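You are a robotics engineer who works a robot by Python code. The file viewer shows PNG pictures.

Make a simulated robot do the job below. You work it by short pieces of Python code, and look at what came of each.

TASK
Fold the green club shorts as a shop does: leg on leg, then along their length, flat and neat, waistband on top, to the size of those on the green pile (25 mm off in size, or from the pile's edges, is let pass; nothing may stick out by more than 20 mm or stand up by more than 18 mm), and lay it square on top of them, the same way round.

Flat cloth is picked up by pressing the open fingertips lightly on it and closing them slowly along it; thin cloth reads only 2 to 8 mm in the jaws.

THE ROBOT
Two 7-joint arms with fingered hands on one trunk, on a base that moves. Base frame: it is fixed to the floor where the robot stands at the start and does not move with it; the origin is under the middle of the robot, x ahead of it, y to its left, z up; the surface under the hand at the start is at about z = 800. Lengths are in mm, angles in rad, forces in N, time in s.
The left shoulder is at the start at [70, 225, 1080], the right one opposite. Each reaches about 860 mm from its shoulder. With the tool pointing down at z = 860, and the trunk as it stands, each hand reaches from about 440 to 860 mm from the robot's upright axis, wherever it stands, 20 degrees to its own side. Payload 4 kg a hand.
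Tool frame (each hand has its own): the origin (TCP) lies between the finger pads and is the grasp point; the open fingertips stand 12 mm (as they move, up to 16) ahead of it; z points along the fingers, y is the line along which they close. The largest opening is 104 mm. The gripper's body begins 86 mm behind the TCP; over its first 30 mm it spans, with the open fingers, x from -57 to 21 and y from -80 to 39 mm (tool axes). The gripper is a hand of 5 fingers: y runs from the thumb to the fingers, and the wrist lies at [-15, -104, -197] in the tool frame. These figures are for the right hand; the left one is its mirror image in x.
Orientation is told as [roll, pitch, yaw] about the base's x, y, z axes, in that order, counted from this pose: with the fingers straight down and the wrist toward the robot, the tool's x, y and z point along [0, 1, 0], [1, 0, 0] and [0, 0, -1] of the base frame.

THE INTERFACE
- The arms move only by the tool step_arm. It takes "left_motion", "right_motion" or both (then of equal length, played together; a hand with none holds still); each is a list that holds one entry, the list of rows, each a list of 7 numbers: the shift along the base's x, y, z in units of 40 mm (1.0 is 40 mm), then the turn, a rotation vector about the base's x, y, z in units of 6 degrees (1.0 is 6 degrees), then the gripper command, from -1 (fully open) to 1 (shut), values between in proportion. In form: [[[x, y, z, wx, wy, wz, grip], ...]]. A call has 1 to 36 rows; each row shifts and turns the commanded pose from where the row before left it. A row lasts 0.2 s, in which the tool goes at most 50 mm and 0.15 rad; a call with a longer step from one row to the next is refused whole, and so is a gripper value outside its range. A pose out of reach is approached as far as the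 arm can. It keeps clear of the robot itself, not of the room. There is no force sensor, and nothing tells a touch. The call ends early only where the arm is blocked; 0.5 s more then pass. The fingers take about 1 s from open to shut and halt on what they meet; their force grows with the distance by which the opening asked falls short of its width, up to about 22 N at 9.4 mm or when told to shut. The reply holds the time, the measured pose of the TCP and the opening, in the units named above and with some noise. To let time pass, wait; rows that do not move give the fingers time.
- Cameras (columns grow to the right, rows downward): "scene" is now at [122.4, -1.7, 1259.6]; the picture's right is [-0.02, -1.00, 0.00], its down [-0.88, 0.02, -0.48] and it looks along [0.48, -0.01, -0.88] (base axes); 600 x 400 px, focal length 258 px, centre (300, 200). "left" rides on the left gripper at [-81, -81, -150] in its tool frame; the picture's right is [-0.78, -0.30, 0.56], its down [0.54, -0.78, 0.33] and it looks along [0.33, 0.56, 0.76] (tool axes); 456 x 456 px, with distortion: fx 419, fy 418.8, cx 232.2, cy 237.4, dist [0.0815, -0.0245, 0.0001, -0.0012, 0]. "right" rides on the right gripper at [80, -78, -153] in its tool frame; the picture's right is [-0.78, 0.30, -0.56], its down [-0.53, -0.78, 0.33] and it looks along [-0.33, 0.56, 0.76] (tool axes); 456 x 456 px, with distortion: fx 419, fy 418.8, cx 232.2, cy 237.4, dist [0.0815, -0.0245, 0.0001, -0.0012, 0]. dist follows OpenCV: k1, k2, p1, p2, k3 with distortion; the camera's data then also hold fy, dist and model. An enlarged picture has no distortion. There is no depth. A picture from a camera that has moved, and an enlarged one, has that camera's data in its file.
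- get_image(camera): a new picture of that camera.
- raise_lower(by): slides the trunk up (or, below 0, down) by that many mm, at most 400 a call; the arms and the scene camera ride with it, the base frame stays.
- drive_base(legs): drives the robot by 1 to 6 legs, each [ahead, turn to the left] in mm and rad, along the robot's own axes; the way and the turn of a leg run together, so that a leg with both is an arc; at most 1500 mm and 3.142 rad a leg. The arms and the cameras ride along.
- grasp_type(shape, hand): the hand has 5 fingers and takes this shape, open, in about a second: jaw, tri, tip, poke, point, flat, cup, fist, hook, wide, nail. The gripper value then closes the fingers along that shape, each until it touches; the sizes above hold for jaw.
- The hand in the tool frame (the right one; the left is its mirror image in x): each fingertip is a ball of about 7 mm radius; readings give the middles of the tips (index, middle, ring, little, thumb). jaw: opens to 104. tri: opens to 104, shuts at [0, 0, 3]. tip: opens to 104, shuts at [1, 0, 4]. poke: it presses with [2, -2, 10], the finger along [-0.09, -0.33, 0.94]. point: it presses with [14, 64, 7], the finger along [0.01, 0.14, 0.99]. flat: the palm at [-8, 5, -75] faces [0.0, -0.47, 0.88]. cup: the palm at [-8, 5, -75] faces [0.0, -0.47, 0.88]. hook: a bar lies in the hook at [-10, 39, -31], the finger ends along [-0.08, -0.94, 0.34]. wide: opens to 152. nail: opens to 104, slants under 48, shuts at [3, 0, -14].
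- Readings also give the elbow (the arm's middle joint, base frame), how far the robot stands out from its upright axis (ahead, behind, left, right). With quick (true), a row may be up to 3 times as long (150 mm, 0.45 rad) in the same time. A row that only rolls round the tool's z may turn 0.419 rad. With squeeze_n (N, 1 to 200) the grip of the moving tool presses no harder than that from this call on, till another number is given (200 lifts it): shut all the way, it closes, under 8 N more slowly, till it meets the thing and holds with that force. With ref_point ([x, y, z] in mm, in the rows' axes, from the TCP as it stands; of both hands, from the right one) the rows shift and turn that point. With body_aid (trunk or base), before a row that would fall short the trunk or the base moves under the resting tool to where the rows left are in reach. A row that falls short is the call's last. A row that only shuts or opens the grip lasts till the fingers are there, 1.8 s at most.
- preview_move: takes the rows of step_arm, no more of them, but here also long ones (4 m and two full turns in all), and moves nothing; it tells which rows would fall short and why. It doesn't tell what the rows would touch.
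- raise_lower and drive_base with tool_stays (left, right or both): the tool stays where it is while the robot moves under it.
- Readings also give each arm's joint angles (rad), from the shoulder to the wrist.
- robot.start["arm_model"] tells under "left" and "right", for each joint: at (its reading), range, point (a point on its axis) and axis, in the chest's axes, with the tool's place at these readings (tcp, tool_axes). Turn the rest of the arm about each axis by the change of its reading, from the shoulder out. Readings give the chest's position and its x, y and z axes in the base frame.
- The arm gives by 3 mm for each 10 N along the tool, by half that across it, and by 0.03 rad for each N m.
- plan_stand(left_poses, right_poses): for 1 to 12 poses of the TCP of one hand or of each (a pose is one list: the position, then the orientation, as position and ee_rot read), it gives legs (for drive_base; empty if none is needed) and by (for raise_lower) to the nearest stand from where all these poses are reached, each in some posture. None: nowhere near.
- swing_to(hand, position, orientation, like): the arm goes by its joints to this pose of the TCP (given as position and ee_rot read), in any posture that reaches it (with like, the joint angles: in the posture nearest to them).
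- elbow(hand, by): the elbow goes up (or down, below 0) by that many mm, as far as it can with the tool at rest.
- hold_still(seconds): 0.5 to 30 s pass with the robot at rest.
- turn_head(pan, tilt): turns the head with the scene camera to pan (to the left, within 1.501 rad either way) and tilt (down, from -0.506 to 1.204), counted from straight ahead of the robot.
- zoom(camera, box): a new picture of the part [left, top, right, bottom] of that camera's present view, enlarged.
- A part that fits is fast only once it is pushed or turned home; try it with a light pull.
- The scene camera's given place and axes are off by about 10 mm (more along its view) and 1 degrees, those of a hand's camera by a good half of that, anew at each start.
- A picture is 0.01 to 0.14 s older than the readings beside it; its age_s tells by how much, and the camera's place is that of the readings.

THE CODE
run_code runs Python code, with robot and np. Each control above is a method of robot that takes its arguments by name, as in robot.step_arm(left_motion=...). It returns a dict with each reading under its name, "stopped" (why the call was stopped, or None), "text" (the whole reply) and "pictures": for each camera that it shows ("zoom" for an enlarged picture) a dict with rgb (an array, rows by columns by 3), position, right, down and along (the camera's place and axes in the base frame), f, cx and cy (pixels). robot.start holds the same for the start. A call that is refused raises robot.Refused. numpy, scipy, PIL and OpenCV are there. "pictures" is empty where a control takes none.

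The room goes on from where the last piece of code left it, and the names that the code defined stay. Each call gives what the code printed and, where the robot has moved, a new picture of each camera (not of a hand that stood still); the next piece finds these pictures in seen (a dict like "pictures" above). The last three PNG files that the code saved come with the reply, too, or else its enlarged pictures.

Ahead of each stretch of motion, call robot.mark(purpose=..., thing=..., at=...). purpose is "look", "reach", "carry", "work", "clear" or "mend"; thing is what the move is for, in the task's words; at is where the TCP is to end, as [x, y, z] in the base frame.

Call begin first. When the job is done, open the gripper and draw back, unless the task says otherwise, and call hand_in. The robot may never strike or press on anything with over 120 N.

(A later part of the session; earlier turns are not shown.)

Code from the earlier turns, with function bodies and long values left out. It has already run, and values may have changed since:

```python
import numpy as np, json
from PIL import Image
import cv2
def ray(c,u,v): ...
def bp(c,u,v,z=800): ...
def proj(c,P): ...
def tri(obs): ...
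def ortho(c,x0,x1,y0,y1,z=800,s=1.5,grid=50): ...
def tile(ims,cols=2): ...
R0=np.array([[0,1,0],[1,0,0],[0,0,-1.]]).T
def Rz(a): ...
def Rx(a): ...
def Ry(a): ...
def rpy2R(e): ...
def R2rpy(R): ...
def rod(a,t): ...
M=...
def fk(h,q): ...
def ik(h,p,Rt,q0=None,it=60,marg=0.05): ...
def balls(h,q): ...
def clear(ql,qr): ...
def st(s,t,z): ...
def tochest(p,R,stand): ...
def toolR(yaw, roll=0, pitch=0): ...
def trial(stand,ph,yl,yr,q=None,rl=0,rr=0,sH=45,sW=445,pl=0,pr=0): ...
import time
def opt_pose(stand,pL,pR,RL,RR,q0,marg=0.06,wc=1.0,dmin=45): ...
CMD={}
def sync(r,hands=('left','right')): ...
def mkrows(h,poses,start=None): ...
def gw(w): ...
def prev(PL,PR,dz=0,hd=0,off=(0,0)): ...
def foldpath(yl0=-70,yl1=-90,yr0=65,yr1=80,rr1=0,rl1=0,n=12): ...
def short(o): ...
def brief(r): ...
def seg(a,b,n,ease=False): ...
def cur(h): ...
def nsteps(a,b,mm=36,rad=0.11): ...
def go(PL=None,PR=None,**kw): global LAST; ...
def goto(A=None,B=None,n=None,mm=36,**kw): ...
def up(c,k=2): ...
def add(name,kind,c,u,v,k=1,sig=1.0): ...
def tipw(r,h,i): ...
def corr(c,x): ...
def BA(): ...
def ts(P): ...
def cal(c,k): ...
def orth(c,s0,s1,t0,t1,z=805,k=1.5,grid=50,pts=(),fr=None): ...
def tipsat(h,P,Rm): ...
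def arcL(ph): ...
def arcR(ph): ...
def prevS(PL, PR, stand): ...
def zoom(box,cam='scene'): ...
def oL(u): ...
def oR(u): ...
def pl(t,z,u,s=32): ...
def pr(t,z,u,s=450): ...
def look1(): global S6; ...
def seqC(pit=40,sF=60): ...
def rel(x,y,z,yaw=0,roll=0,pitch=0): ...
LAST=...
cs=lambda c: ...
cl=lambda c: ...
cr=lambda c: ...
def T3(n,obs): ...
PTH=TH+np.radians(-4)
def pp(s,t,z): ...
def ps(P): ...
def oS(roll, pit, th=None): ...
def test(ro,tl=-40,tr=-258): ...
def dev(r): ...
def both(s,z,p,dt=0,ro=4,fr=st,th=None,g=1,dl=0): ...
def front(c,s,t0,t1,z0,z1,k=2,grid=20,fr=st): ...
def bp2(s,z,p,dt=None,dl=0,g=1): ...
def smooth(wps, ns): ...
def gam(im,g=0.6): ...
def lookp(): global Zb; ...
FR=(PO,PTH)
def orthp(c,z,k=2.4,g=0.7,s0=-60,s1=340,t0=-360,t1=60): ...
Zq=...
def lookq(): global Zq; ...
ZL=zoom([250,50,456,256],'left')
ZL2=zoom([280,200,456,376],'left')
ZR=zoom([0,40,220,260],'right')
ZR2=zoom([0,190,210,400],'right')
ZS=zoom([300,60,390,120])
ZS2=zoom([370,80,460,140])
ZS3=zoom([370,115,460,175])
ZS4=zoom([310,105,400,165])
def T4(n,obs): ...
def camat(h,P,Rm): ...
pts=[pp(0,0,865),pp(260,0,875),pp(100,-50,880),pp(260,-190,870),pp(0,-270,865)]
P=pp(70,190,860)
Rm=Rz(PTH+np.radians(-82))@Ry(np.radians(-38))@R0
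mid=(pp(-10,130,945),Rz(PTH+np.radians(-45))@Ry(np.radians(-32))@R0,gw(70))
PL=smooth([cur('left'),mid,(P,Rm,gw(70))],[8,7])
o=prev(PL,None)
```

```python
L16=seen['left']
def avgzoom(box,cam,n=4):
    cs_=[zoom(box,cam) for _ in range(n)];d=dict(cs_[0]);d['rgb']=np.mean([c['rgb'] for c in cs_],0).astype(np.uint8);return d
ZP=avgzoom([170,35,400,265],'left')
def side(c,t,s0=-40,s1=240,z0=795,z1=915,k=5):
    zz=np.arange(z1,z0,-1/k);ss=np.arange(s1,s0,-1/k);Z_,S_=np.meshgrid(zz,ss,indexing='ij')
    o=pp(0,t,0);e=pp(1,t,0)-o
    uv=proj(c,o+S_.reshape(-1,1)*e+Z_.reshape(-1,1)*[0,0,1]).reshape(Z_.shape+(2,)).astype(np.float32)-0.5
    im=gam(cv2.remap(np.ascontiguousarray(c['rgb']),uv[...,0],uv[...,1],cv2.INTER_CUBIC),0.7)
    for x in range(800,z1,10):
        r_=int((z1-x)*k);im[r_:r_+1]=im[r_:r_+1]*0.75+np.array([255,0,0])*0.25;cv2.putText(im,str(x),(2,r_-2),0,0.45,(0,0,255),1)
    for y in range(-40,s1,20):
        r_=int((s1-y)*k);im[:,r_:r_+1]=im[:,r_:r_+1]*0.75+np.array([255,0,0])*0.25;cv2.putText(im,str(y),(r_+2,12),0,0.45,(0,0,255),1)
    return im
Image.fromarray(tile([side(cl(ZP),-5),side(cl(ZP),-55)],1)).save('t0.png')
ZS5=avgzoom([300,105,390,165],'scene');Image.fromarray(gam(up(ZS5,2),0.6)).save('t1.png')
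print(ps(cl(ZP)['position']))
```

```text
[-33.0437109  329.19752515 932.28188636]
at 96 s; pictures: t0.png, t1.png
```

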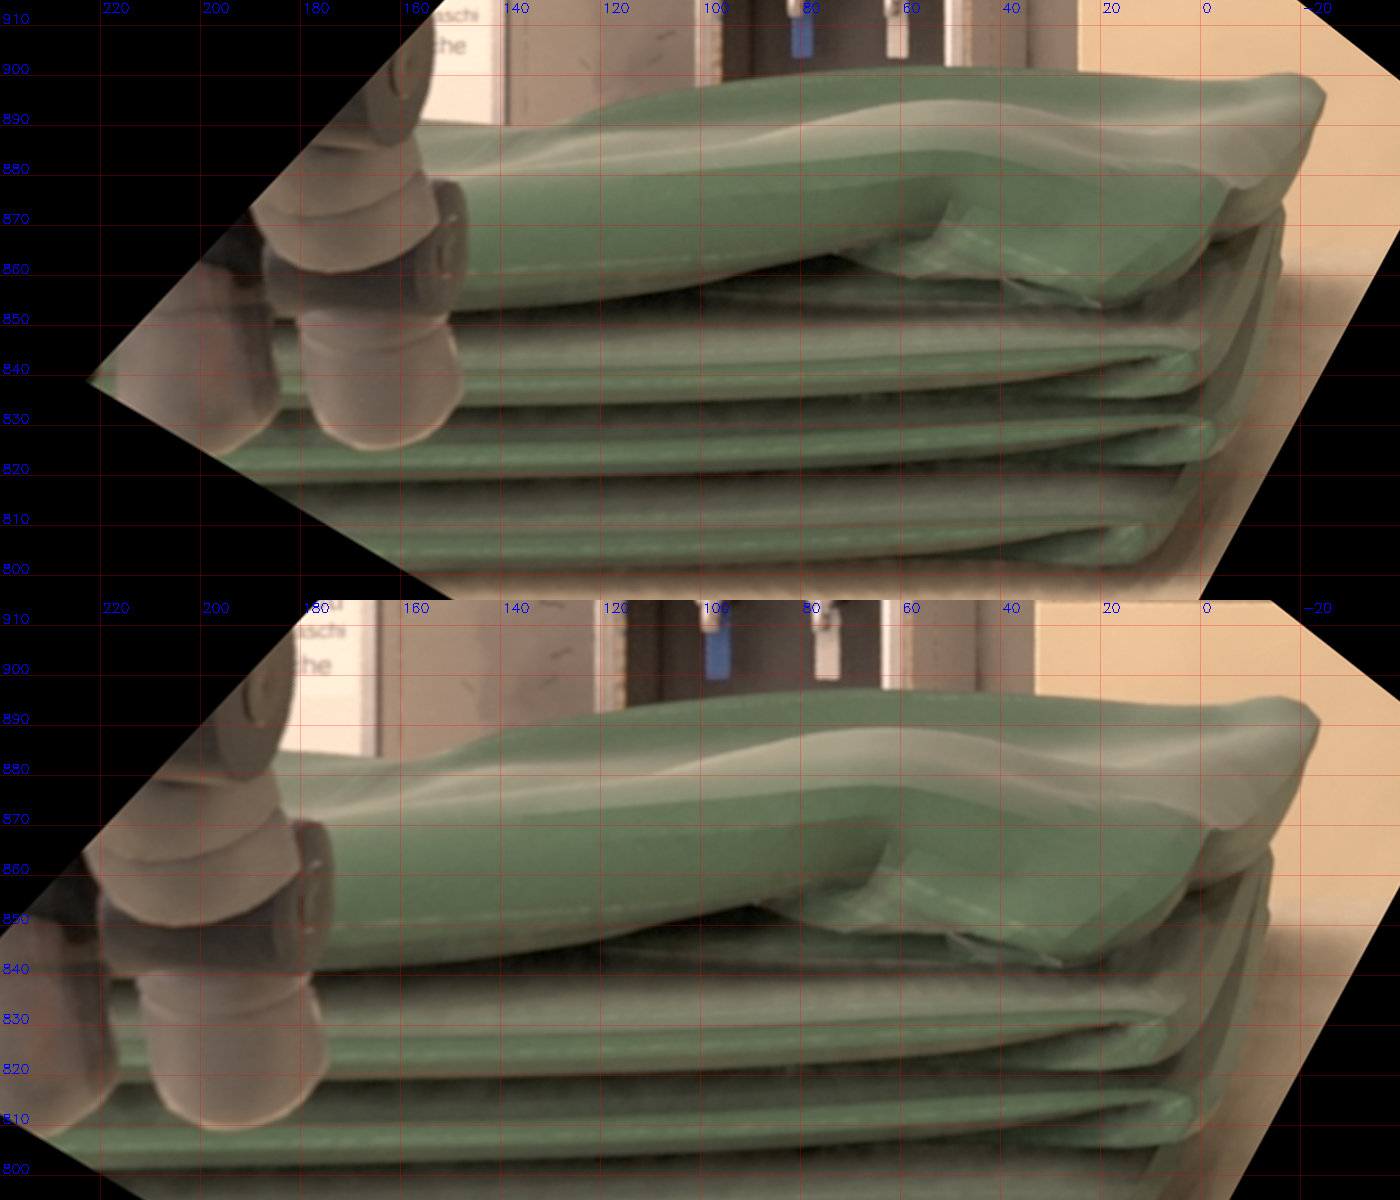

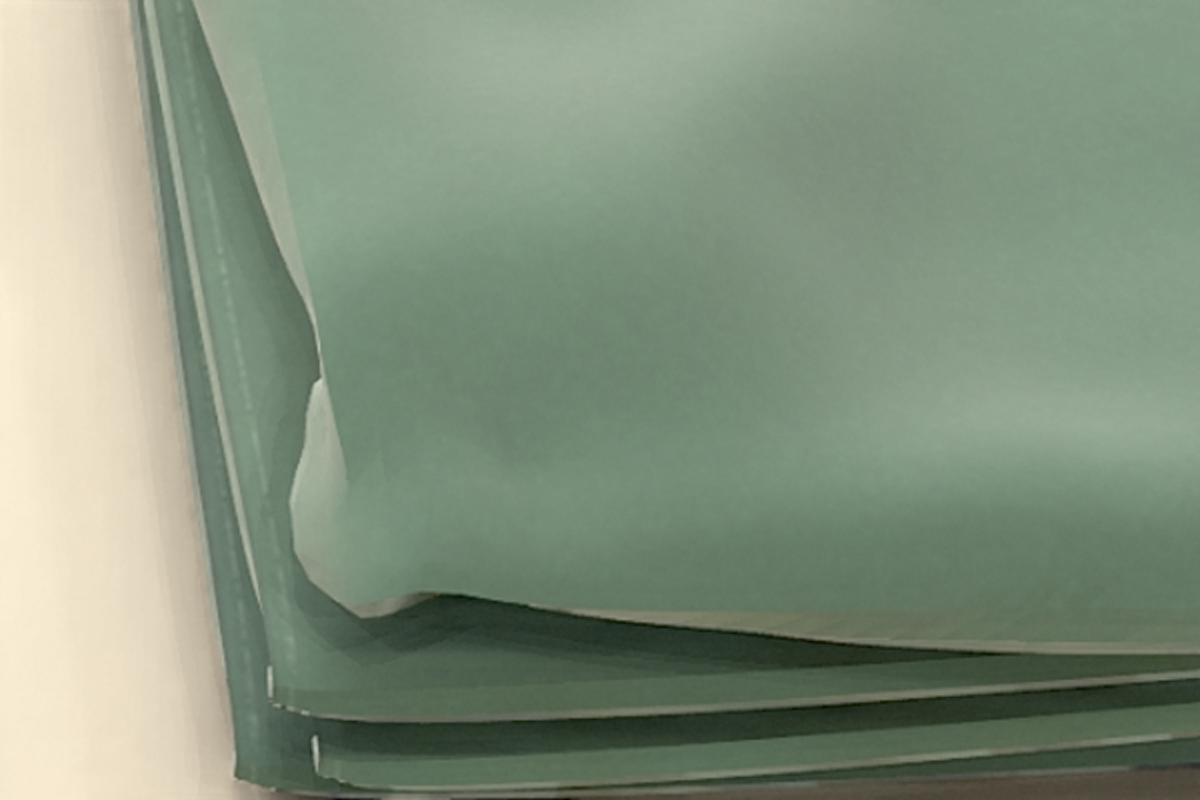

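```python
def epi(c,k,src,zs=(850,855,860,865,870,875,880),g=0.55):
    im=gam(up(c,k),g).copy()
    for (c0,u,v),col in zip(src,[(255,0,0),(0,0,255),(255,255,0),(255,0,255),(0,255,255)]):
        for z in zs:
            q=proj(c,bp(c0,u,v,z))[0]*k;cv2.circle(im,(int(q[0]),int(q[1])),2,col,-1)
            if z%10==0:cv2.putText(im,str(z),(int(q[0])+4,int(q[1])),0,0.35,col,1)
    return im
src=[(cs(ZS),612/1.3,65/1.3),(cs(ZS),480/1.3,90/1.3),(cs(ZS),330/1.3,111/1.3),(cs(ZS),125/1.3,85/1.3),(cs(ZS),692/1.3,80/1.3)]
ZR3=avgzoom([0,50,130,180],'right')
Image.fromarray(tile([epi(cl(ZL),1.9,src),epi(cr(ZR3),1.9,src)])).save('t0.png')
for c0,u,v in src:print([ps(bp(c0,u,v,z)).round().tolist() for z in(855,860,865,870)])
Image.fromarray(side(cl(avgzoom([110,200,230,320],'left')),0,s0=180,s1=320,z0=795,z1=900,k=7)).save('t1.png')
```

```text
[[288.0, -172.0, 855.0], [281.0, -169.0, 860.0], [274.0, -167.0, 865.0], [266.0, -164.0, 870.0]]
[[280.0, -128.0, 855.0], [273.0, -126.0, 860.0], [266.0, -124.0, 865.0], [259.0, -122.0, 870.0]]
[[275.0, -80.0, 855.0], [268.0, -78.0, 860.0], [260.0, -76.0, 865.0], [253.0, -74.0, 870.0]]
[[294.0, -17.0, 855.0], [287.0, -16.0, 860.0], [280.0, -15.0, 865.0], [272.0, -14.0, 870.0]]
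[[278.0, -196.0, 855.0], [271.0, -193.0, 860.0], [264.0, -190.0, 865.0], [257.0, -187.0, 870.0]]
at 96 s; pictures: t0.png, t1.png
```

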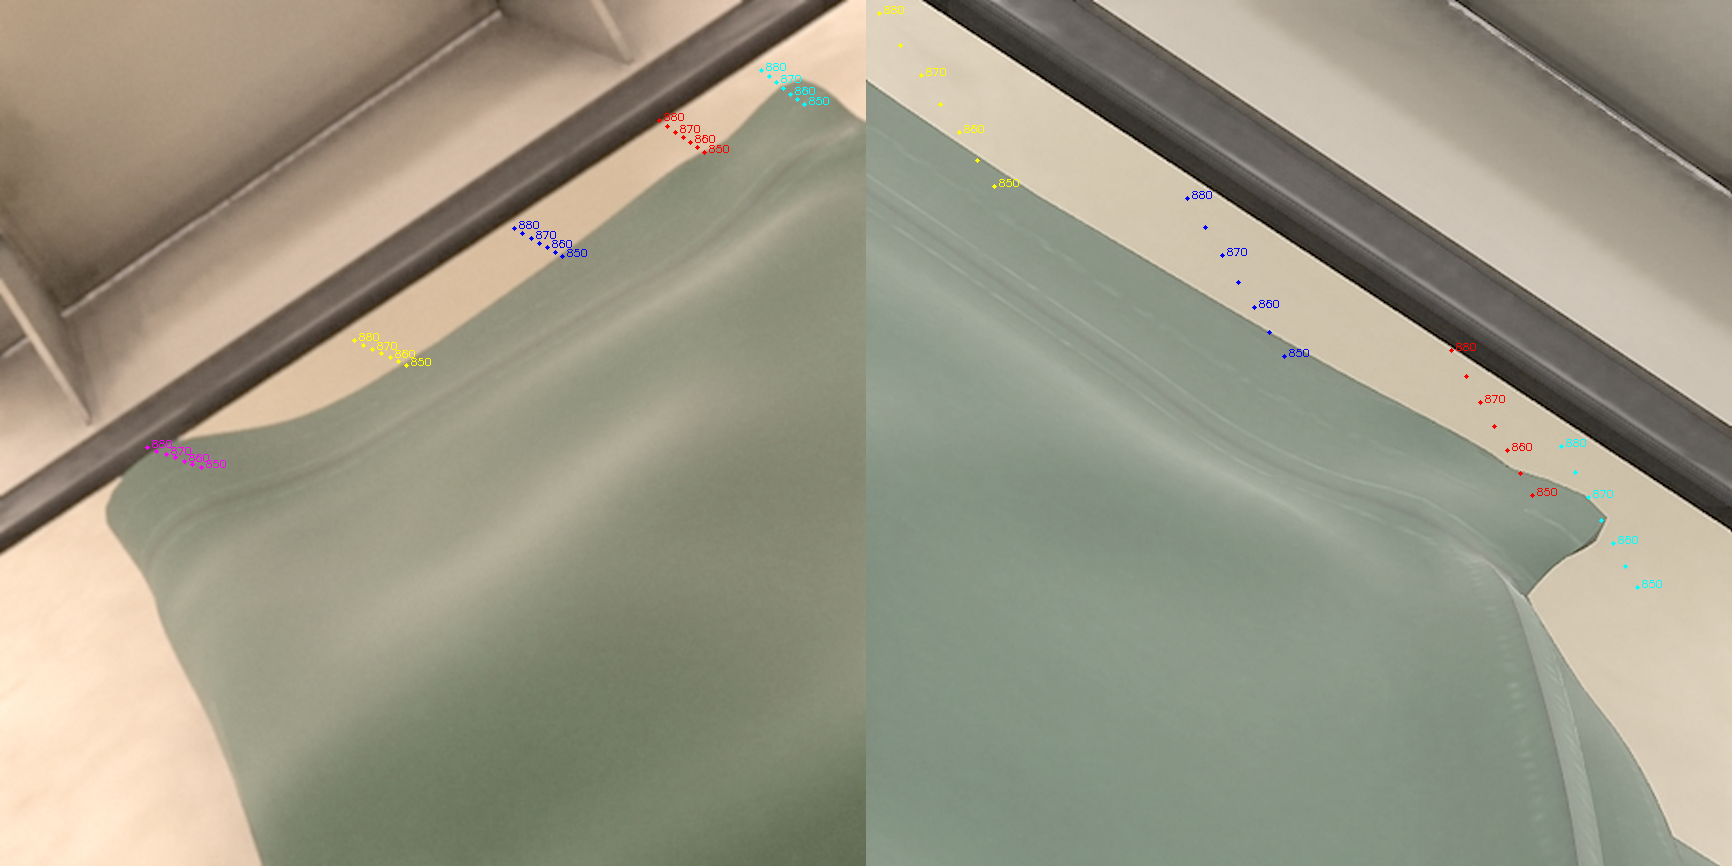

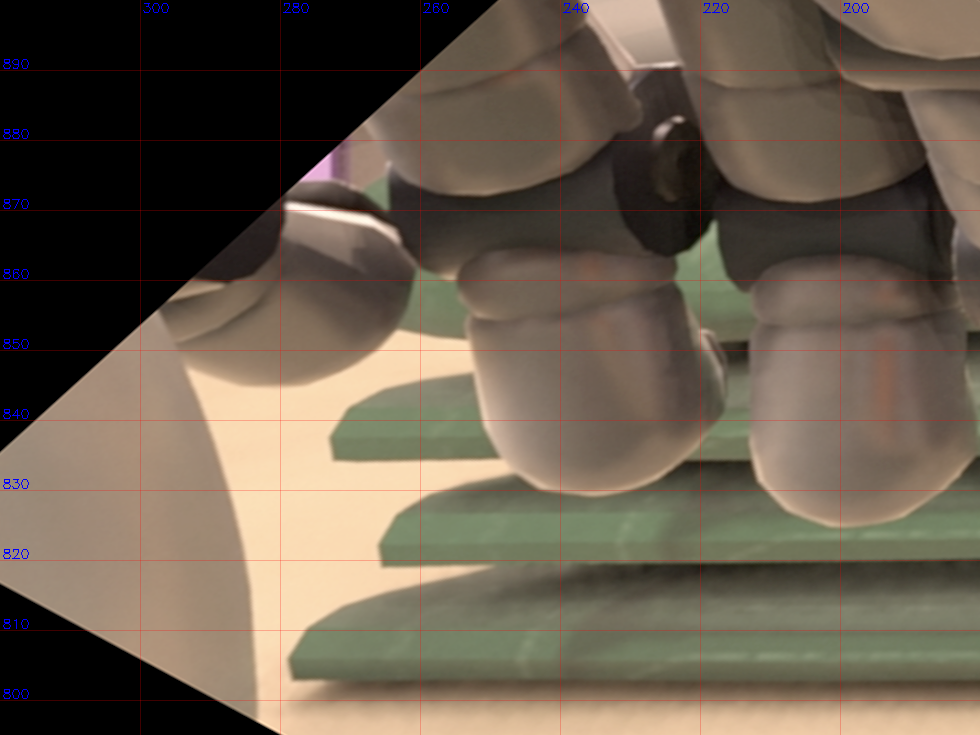

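```python
def oP(yaw,roll,pit): return Rz(PTH)@Ry(np.radians(-pit))@Rx(np.radians(roll))@Rz(np.radians(yaw))@R0
def two(s,z,pit,tl=-25,tr=-160,yw=20,ro=10,g=1,dz=0,ds=0): return (pp(s,tl,z),oP(-yw,-ro,pit),g),(pp(s+ds,tr,z+dz),oP(yw,ro,pit),g)
SEQ=[(280,858,-18,0),(245,865,-3,0),(150,1000,0,0),(80,1130,5,1),(170,1300,12,2),(250,1310,15,2),(120,1230,5,2),(-15,1110,0,2),(100,1020,0,1),(235,872,0,0)]
print(ps([*LAST['robot x, y, heading'][:2],0]))
t0=time.time()
for s0,tt,hd,zs in[(-370,53,-14,(1130,1250,1380)),(-400,60,-14,(1130,1250,1380)),(-400,60,-14,(1200,1200,1330)),(-370,53,-14,(1250,1250,1250)),(-420,66,-14,(1130,1200,1330))]:
    p=pp(s0,tt,0);q=np.r_[M['left']['at'],M['right']['at']];out=[]
    for s,z,pit,k in SEQ:
        A,B=two(s,z,pit);q,e=opt_pose((p[0],p[1],PTH+np.radians(hd),zs[k]),A[0],B[0],A[1],B[1],q,dmin=0);out.append('%d/%d %d/%d c%d b%d'%tuple(e))
    print(s0,tt,hd,zs,' | '.join(out))
print(time.time()-t0)
```

```text
[-477.76720689   79.81726715    0.        ]
-370 53 -14 (1130, 1250, 1380) 0/0 0/0 c25 b268 | 0/0 0/0 c25 b266 | 0/0 0/0 c25 b229 | 0/0 0/0 c25 b143 | 0/0 0/0 c25 b212 | 0/0 0/0 c25 b277 | 0/0 0/0 c25 b183 | 0/0 0/0 c25 b64 | 0/0 0/0 c25 b179 | 0/0 0/0 c25 b280
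-400 60 -14 (1130, 1250, 1380) 0/0 2/0 c25 b244 | 0/0 0/0 c25 b282 | 0/0 0/0 c25 b256 | 0/0 0/0 c25 b173 | 0/0 0/0 c25 b242 | 0/0 0/0 c25 b294 | 0/0 0/0 c25 b213 | 0/0 0/0 c25 b94 | 0/0 0/0 c25 b209 | 0/0 0/0 c25 b279
-400 60 -14 (1200, 1200, 1330) 0/0 9/1 c24 b237 | 0/0 0/0 c25 b259 | 0/0 0/0 c25 b247 | 0/0 0/0 c25 b173 | 0/0 0/0 c25 b242 | 0/0 0/0 c25 b296 | 0/0 0/0 c25 b213 | 0/0 0/0 c25 b94 | 0/0 0/0 c25 b209 | 0/0 0/0 c25 b268
-370 53 -14 (1250, 1250, 1250) 0/0 0/0 c25 b230 | 0/0 0/0 c25 b236 | 0/0 0/0 c25 b221 | 0/0 0/0 c25 b143 | 0/0 0/0 c25 b212 | 0/0 0/0 c25 b281 | 0/0 0/0 c25 b183 | 6/1 0/0 c18 b69 | 0/0 0/0 c25 b179 | 0/0 0/0 c25 b243
-420 66 -14 (1130, 1200, 1330) 0/0 15/2 c24 b244 | 0/0 0/0 c25 b278 | 0/0 0/0 c25 b271 | 0/0 0/0 c25 b193 | 0/0 0/0 c25 b261 | 0/0 0/0 c25 b301 | 0/0 0/0 c25 b233 | 0/0 0/0 c25 b114 | 0/0 0/0 c25 b229 | 0/0 0/0 c25 b282
14.798568964004517
at 96 s; pictures: none, as the robot has not moved
```

```python
def thumbpose(s,t,z,Rm,w,g=None):
    return (pp(s,t,z)-Rm@np.array([0,-(w/2+7),3.]),Rm,gw(w) if g is None else g)
HL=thumbpose(230,-22,912,oP(-20,-10,-12),58);HR=thumbpose(238,-187,900,oP(20,10,-10),62)
robot.mark(purpose='mend',thing='green shorts, waistband, to lay them again',at=HR[0].round().tolist())
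r=robot.raise_lower(by=115);LAST=r
r=robot.drive_base(legs=[[0,-0.25],[105,0]]);LAST=r;sync(r);brief(r)
print(ps([*r['robot x, y, heading'][:2],0]),np.degrees(r['robot x, y, heading'][2]-PTH))
S17=robot.get_image(camera='scene')['pictures']['scene'];Z17=zoom([200,70,440,230])
n=max(nsteps(cur('left'),HL),nsteps(cur('right'),HR))+2
PL=seg(cur('left'),HL,n,True);PR=seg(cur('right'),HR,n,True)
print(n,min(ps(p[0])[2] for p in PL),[ps(p[0]).round().tolist() for p in PL[::3]],[ps(p[0]).round().tolist() for p in PR[::3]])
E=[two(280,858,-18,g=0),two(150,1000,0),two(80,1130,5),two(170,1300,15),two(250,1310,18),two(120,1230,8),two(-15,1110,0),two(100,1020,0),two(235,872,0)]
o=prev(PL+[e[0] for e in E],PR+[e[1] for e in E]);print(o['text'][:700])
Image.fromarray(tile([gam(up(Z17,1.4),0.7),orthp(cs(Z17),858,k=1.9)])).save('t0.png')
```

```text
t 99.9 stop None base [-131.0, -245.8, -0.584] chest [-129.1, -246.4, 1244.3]
  left [385.1, -458.6, 975.0] [-0.004, -0.661, -2.016] w 71.4 tips [[-5.9, 41.2, 3.9], [10.6, 42.3, 3.8], [27.7, 43.0, -0.1], [42.4, 42.1, -11.9], [0.6, -42.5, 2.4]] q [0.812, 0.785, -0.946, 1.461, 2.325, -0.939, -1.403] el [329.0, -13.0, 1085.0]
  right [4.7, -793.9, 1064.7] [0.068, -0.525, -0.59] w 68.1 tips [[6.2, 41.9, 4.0], [-11.1, 43.3, 3.7], [-28.3, 43.1, 0.2], [-42.2, 43.6, -12.7], [0.4, -42.8, 2.9]] q [0.85, 2.016, -1.326, 2.47, -0.253, -0.442, 1.944] el [-441.0, -677.0, 1330.0]
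[-376.56938067   54.9727513     0.        ] -13.960735235640076
16 909.9477911417823 [[184.0, 24.0, 973.0], [198.0, 14.0, 962.0], [216.0, 1.0, 948.0], [235.0, -13.0, 932.0], [253.0, -25.0, 919.0], [264.0, -34.0, 910.0]] [[-53.0, -407.0, 1059.0], [3.0, -367.0, 1031.0], [78.0, -314.0, 995.0], [157.0, -258.0, 956.0], [227.0, -209.0, 922.0], [274.0, -175.0, 899.0]]
every row is in reach
left fingertips at the last pose, as now bent (base frame): [[446.0, -556.0, 872.0], [457.0, -543.0, 870.0], [469.0, -530.0, 871.0], [477.0, -517.0, 880.0], [384.0, -498.0, 867.0]]
right fingertips at the last pose, as now bent (base frame): [[415.0, -644.0, 872.0], [415.0, -662.0, 869.0], [416.0, -679.0, 870.0], [416.0, -696.0, 881.0], [330.0, -652.0, 867.0]]
at 100 s; pictures: scene, right, left, t0.png
```

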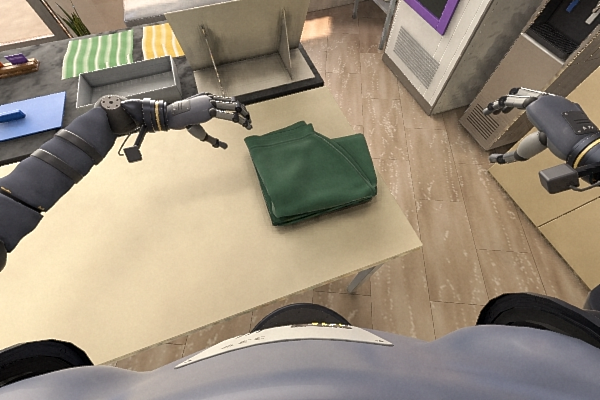

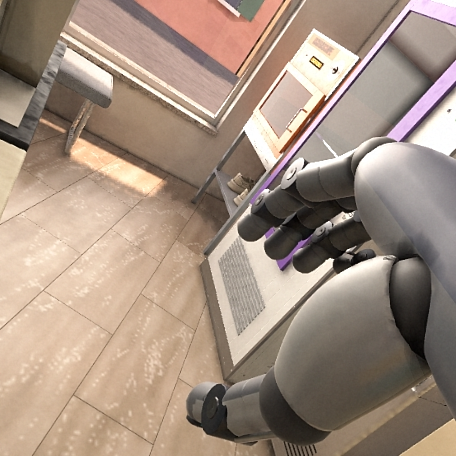

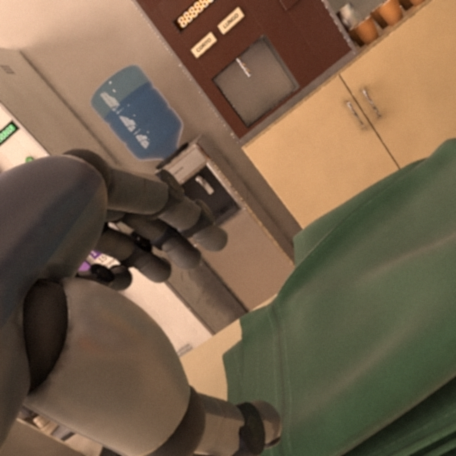

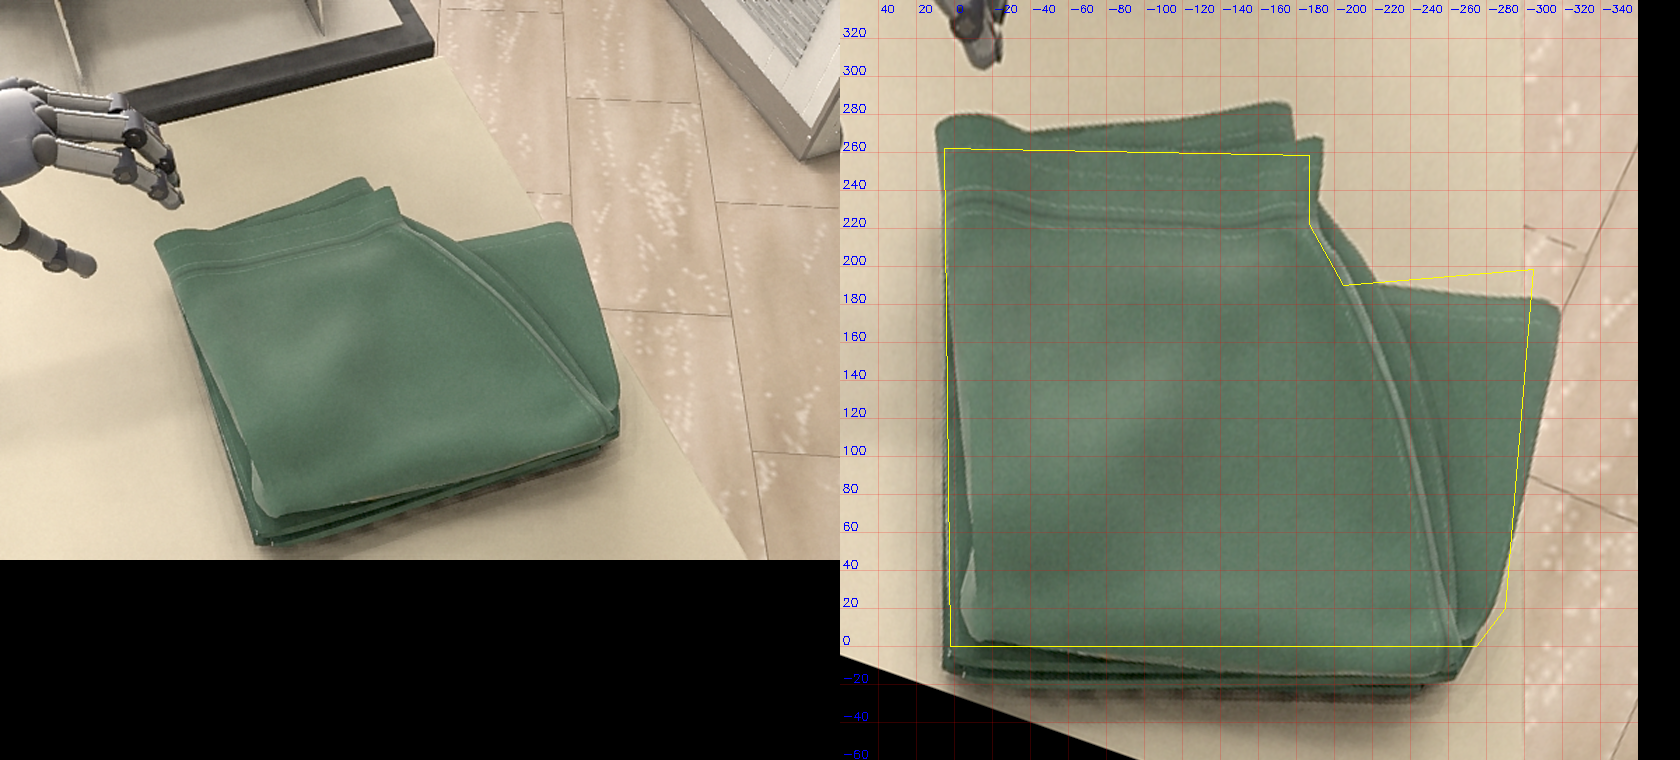

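```python
L17=seen['left'];ZL17=avgzoom([200,130,456,456],'left')
r=go(PL,PR);brief(r)
L18=robot.get_image(camera='left')['pictures']['left'];R18=robot.get_image(camera='right')['pictures']['right']
def tipsP(h,P=None,Rm=None):
    if P is None:P,Rm=np.array(LAST[h+'_position']),rpy2R(LAST[h+'_ee_rot'])
    return np.array([ps(P+Rm@np.array(v)) for v in LAST[h+'_fingertips']])
print(tipsP('left').round(),tipsP('right').round())
def oh(c,z,t0,t1,pts=(),s0=180,s1=330,k=4.5): return gam(orth(c,s0,s1,t0,t1,z=z,k=k,grid=10,pts=pts,fr=FR),0.7)
Image.fromarray(tile([oh(cl(L18),860,-110,40,tipsP('left')),oh(cr(R18),858,-250,-100,tipsP('right'))])).save('t0.png')
Image.fromarray(gam(tile([up(L18,1.6),up(R18,1.6),up(ZL17,1.6)]),0.6)).save('t1.png')
```

```text
t 103.6 stop None base [-131.1, -245.7, -0.584] chest [-130.6, -245.2, 1244.2]
  left [441.7, -541.8, 910.5] [-0.236, 0.138, -0.691] w 58.2 tips [[-5.9, 35.0, 3.9], [10.6, 36.7, 4.0], [28.1, 37.4, 0.3], [42.3, 39.2, -12.2], [0.0, -36.9, 2.8]] q [1.328, 0.48, -1.599, 1.347, 1.115, -0.895, 0.991] el [370.0, -145.0, 1171.0]
  right [404.5, -678.7, 899.9] [0.222, 0.105, 0.004] w 61.2 tips [[5.4, 38.3, 3.4], [-10.2, 37.6, 3.4], [-28.1, 38.6, 0.5], [-42.6, 42.2, -12.1], [-0.7, -39.1, 3.4]] q [1.101, 0.246, -0.995, 0.859, 1.211, -1.065, -0.098] el [13.0, -687.0, 1107.0]
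[[292. -51. 903.]
 [299. -36. 899.]
 [305. -20. 899.]
 [314.  -5. 907.]
 [227. -21. 913.]] [[ 306. -156.  894.]
 [ 310. -171.  890.]
 [ 317. -187.  889.]
 [ 327. -202.  898.]
 [ 236. -188.  901.]]
at 104 s; pictures: scene, right, left, t0.png, t1.png
```

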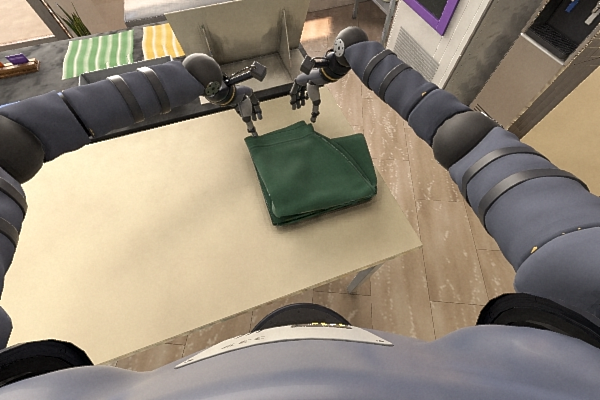

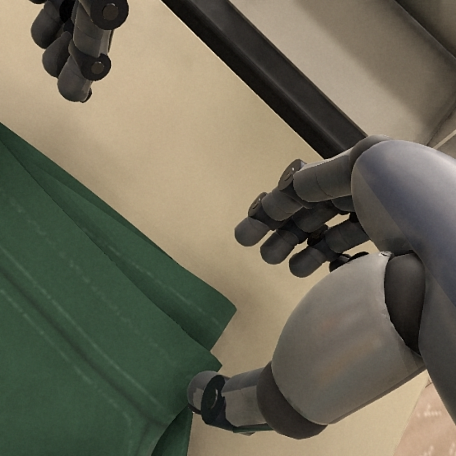

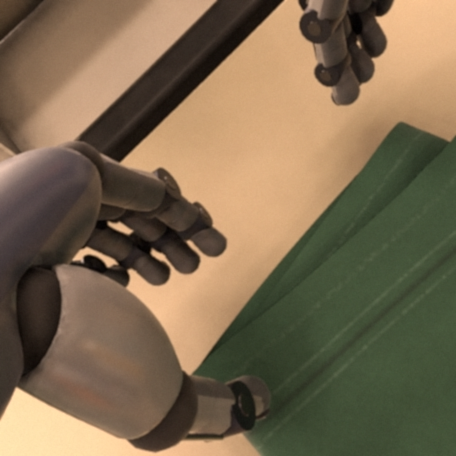

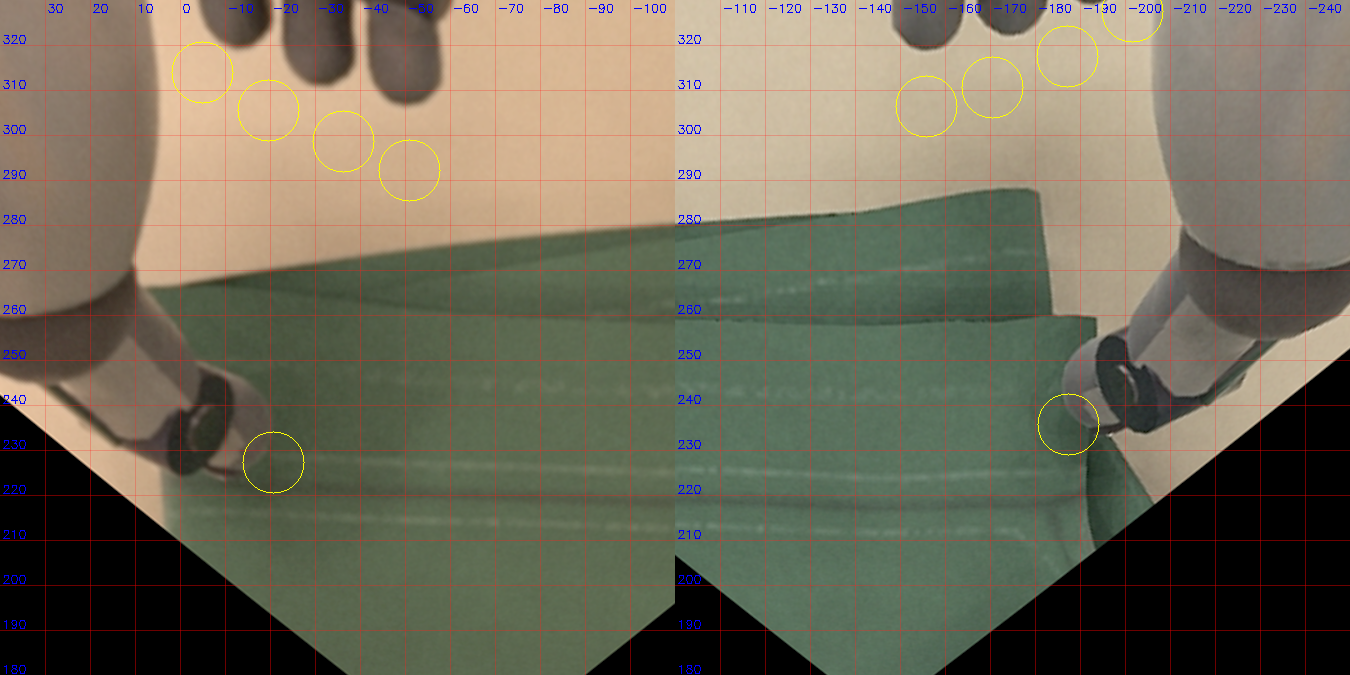

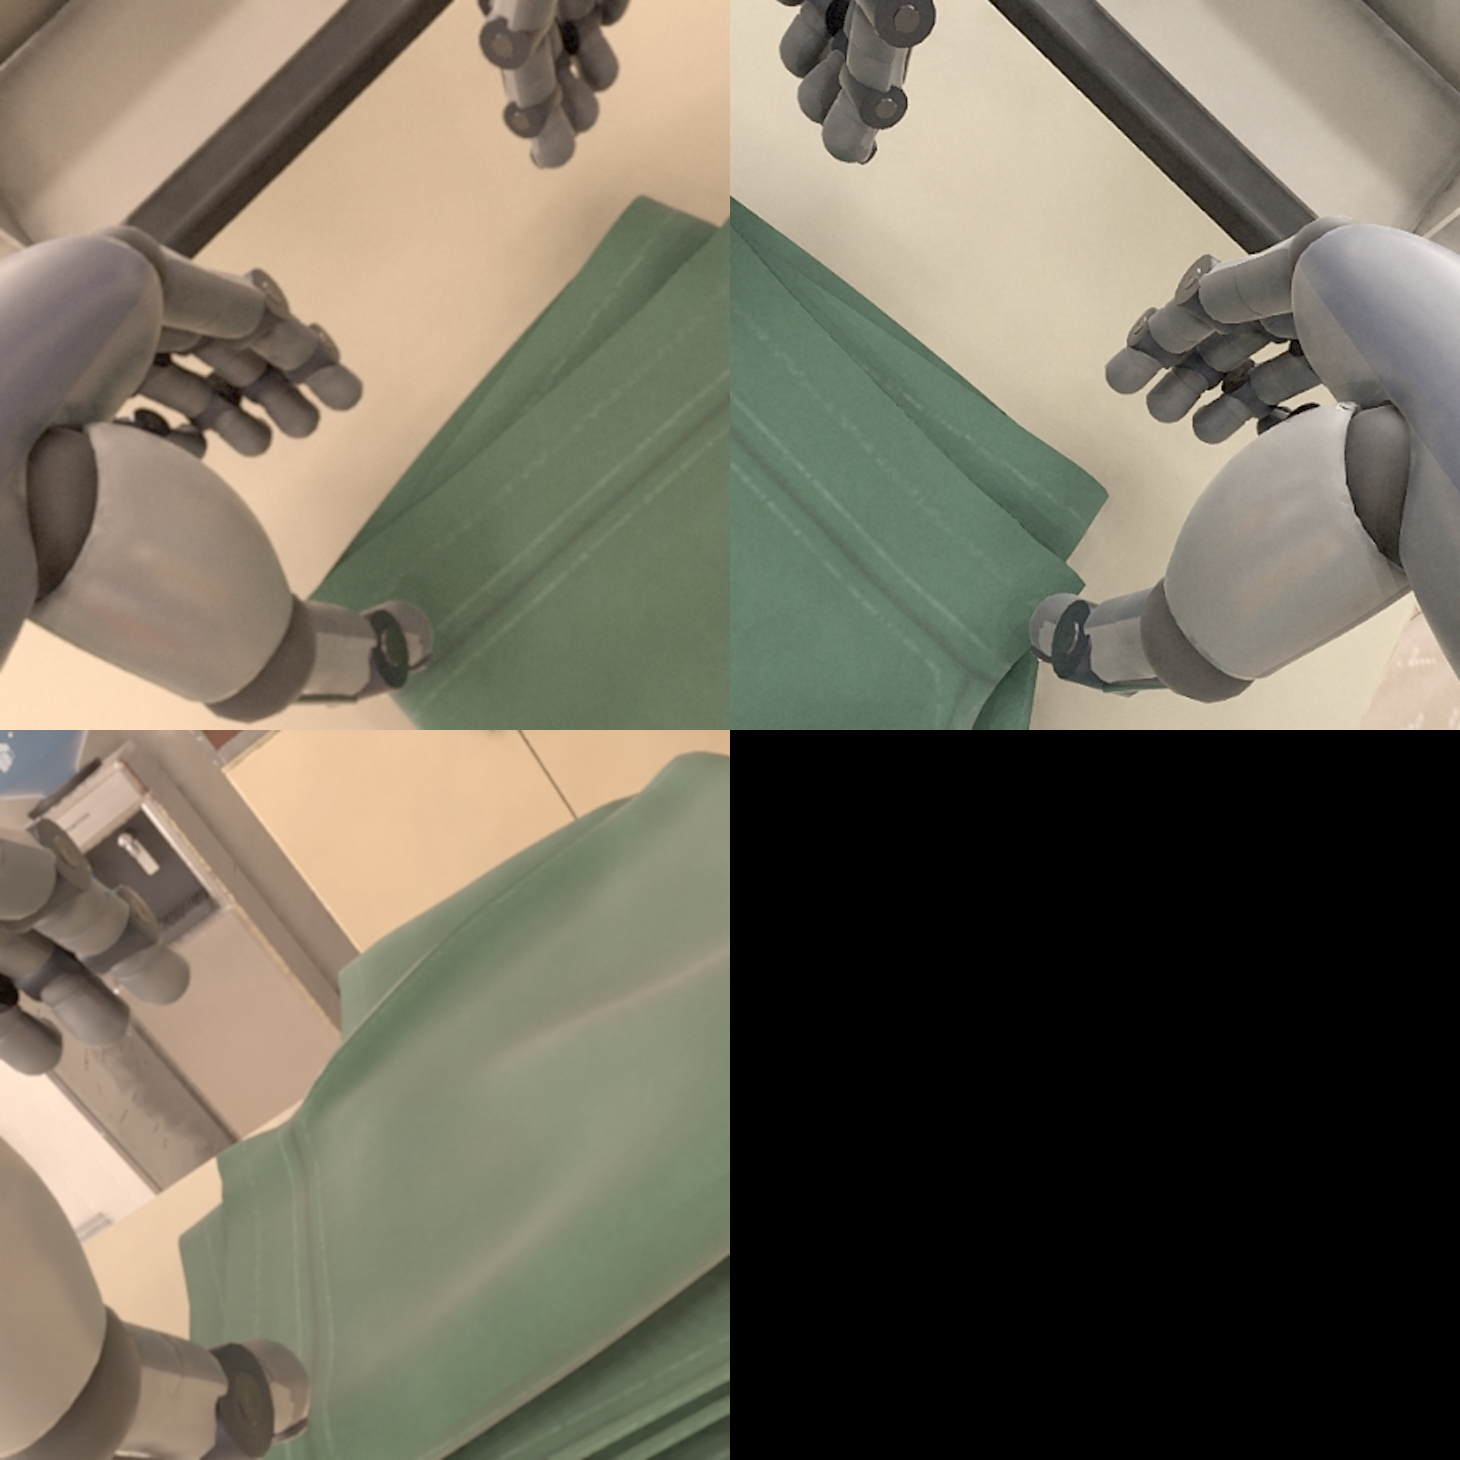

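```python
def oY(yaw,tilt,roll=0): return Rz(PTH+np.radians(yaw))@Ry(np.radians(-tilt))@Rx(np.radians(roll))@R0
def devp(r,hs=('left','right')):
    for h in hs:
        print(' ',h,'cmd',ps(CMD[h][0]).round(1),'err',(ps(r[h+'_position'])-ps(CMD[h][0])).round(1),'w',r[h+'_gripper_width'],'tips',tipsP(h)[[0,1,2,4]].round(1).tolist())
T=thumbpose(205,-208,882,oY(50,6),28)
PR=seg(cur('right'),T,6,True);o=prev(None,PR+[thumbpose(205,-208,856,oY(50,6),28),thumbpose(205,-208,856,oY(35,5),51)]);print(short(o))
if 'every row' in o['text']:
    robot.mark(purpose='mend',thing='green shorts, even out the waistband layers',at=T[0].round().tolist())
    r=go(None,PR);devp(r,['right'])
    R19=robot.get_image(camera='right')['pictures']['right'];Z19=zoom([285,100,365,155])
    Image.fromarray(tile([oh(cr(R19),857,-260,-110,tipsP('right'),160,310),oh(cs(Z19),857,-260,-110,tipsP('right'),160,310),oh(cs(Z17),857,-260,-110,tipsP('right'),160,310),gam(up(R19,1.45),0.6)])).save('t0.png')
```

```text
every row is in reach
  right cmd [ 218.2 -192.2  887.2] err [-1.3  0.5  0.8] w 27.9 tips [[225.1, -172.1, 886.4], [238.8, -182.6, 886.3], [251.8, -193.9, 889.4], [204.1, -206.9, 883.0]]
at 105 s; pictures: scene, right, t0.png
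```

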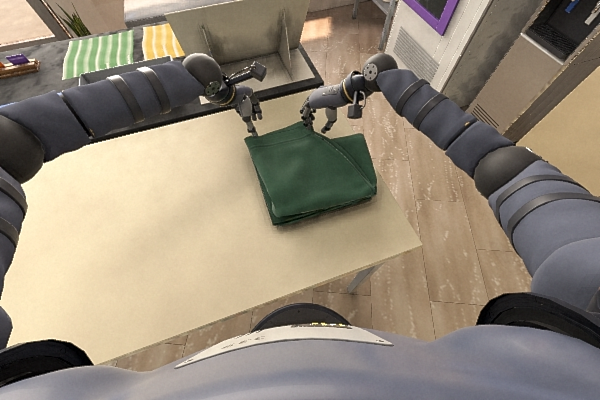

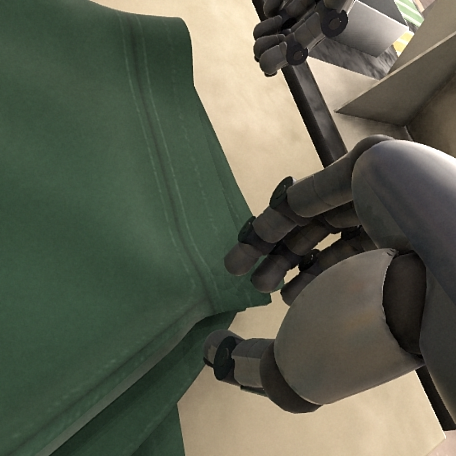

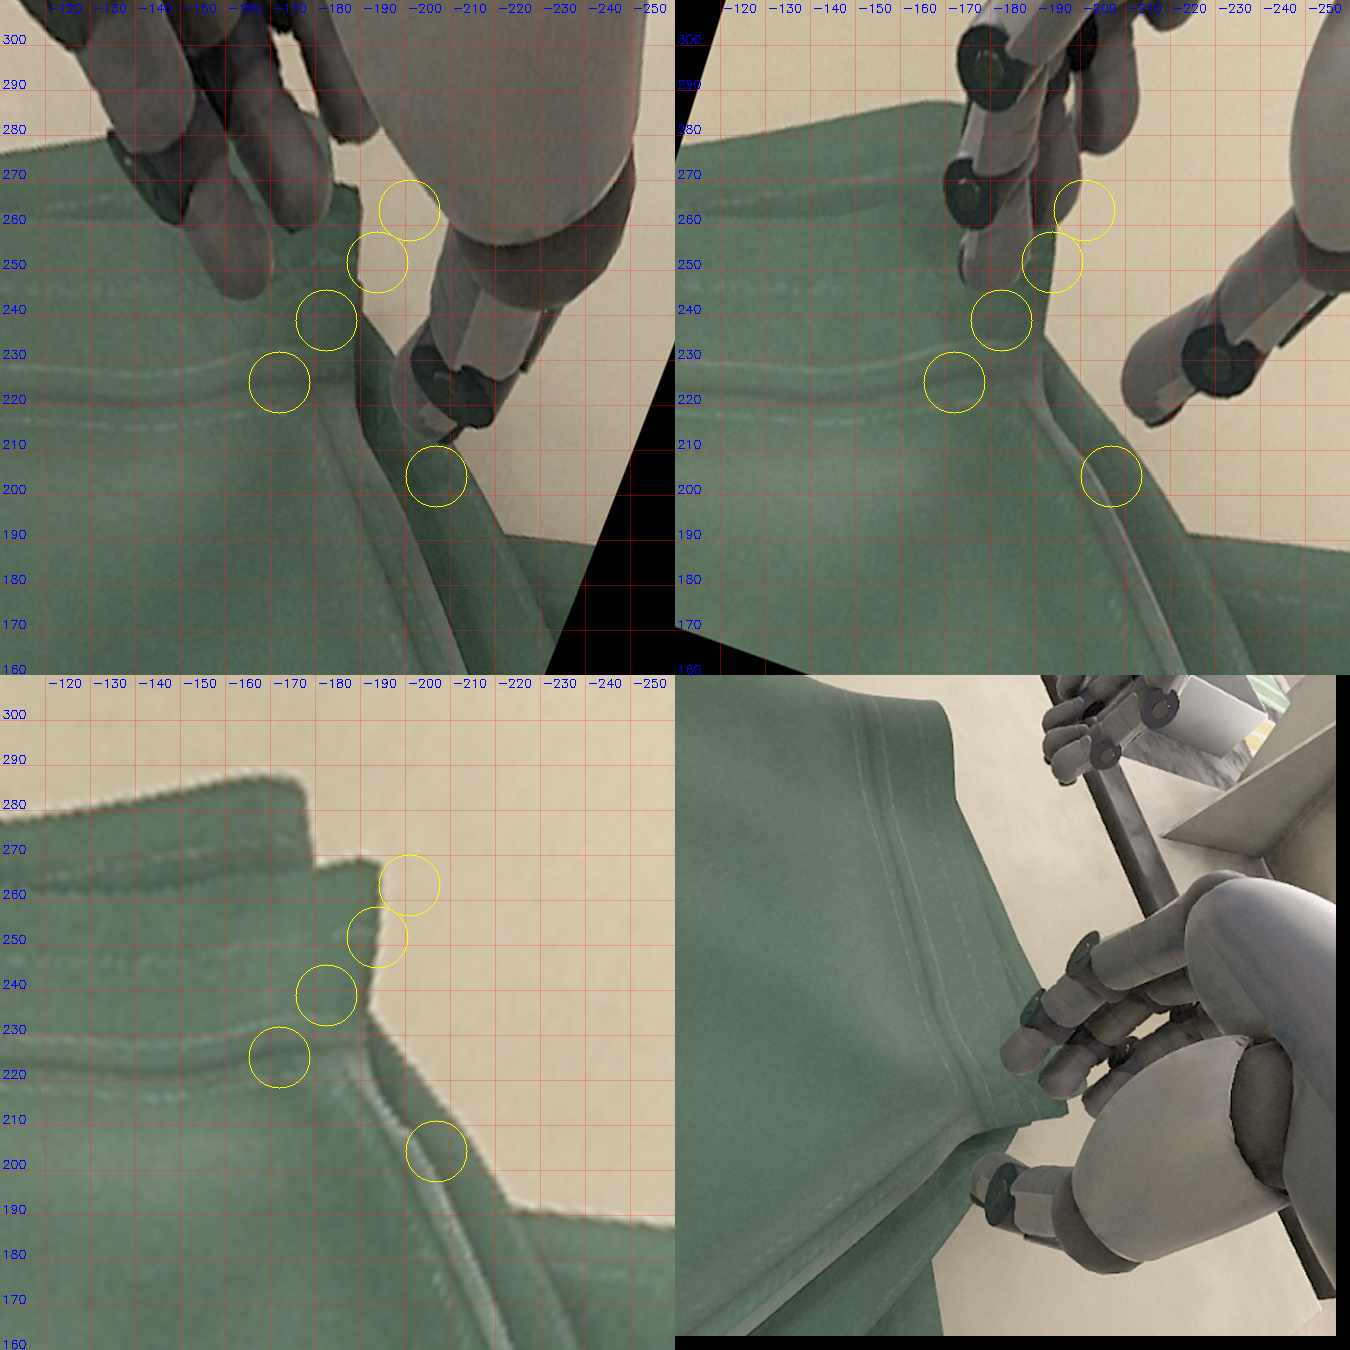

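```python
for z,n in((864,3),(859,1),(856,1)):
    r=goto(None,thumbpose(204,-209,z,oY(53,6),28),n=n);devp(r,['right'])
```

```text
right cmd [ 216.4 -192.6  869.2] err [-1.2  0.3  0.6] w 28.2 tips [[222.4, -172.3, 868.2], [236.6, -182.0, 868.1], [250.1, -192.7, 871.1], [202.4, -209.5, 864.7]]
  right cmd [ 216.4 -192.6  864.2] err [-1.8  0.6  0.5] w 28.2 tips [[221.7, -172.0, 863.1], [235.9, -181.7, 863.0], [249.5, -192.4, 866.0], [201.7, -209.2, 859.6]]
  right cmd [ 216.4 -192.6  861.2] err [-1.6  0.5  2.7] w 28.2 tips [[222.0, -172.1, 862.3], [236.2, -181.9, 862.2], [249.7, -192.5, 865.3], [202.0, -209.3, 858.7]]
at 107 s; pictures: scene, right
```

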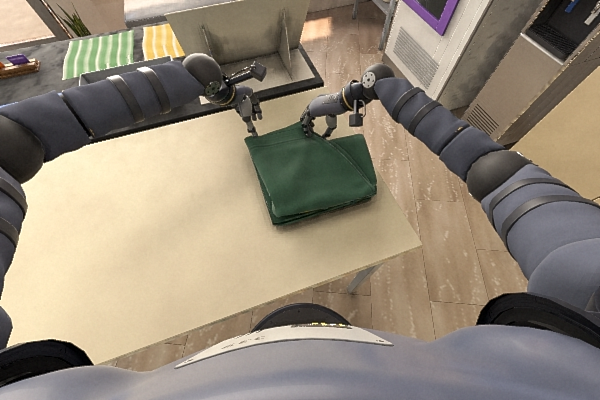

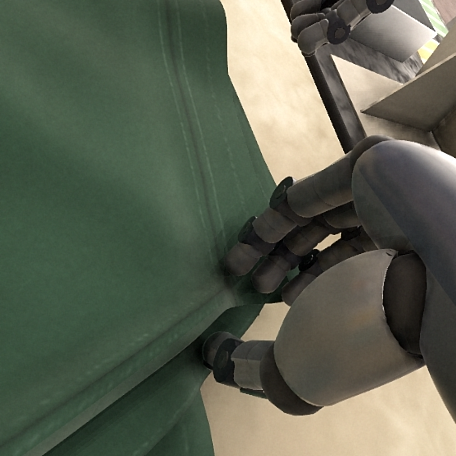

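```python
PR=[]
for k in range(1,7):
    u=k/6;PR.append(thumbpose(204,-209,855.5,oY(53-15*u,6-2*u),28+24*u))
r=go(None,PR+[PR[-1]]);devp(r,['right'])
R19=robot.get_image(camera='right')['pictures']['right'];L19=robot.get_image(camera='left')['pictures']['left'];Z19=zoom([235,100,365,187])
Image.fromarray(tile([oh(cr(R19),857,-260,-20,(),160,320,3.3),oh(cl(L19),857,-220,20,(),160,320,3.3),oh(cs(Z19),857,-230,10,(),160,320,3.3),gam(up(R19,1.15),0.6)])).save('t0.png')
```

```text
right cmd [ 229.8 -188.9  860.8] err [-1.7  0.3  2.2] w 44.7 tips [[247.4, -166.1, 861.2], [260.5, -177.0, 862.7], [269.3, -191.6, 864.1], [210.3, -200.5, 859.5]]
at 109 s; pictures: scene, right, t0.png
```

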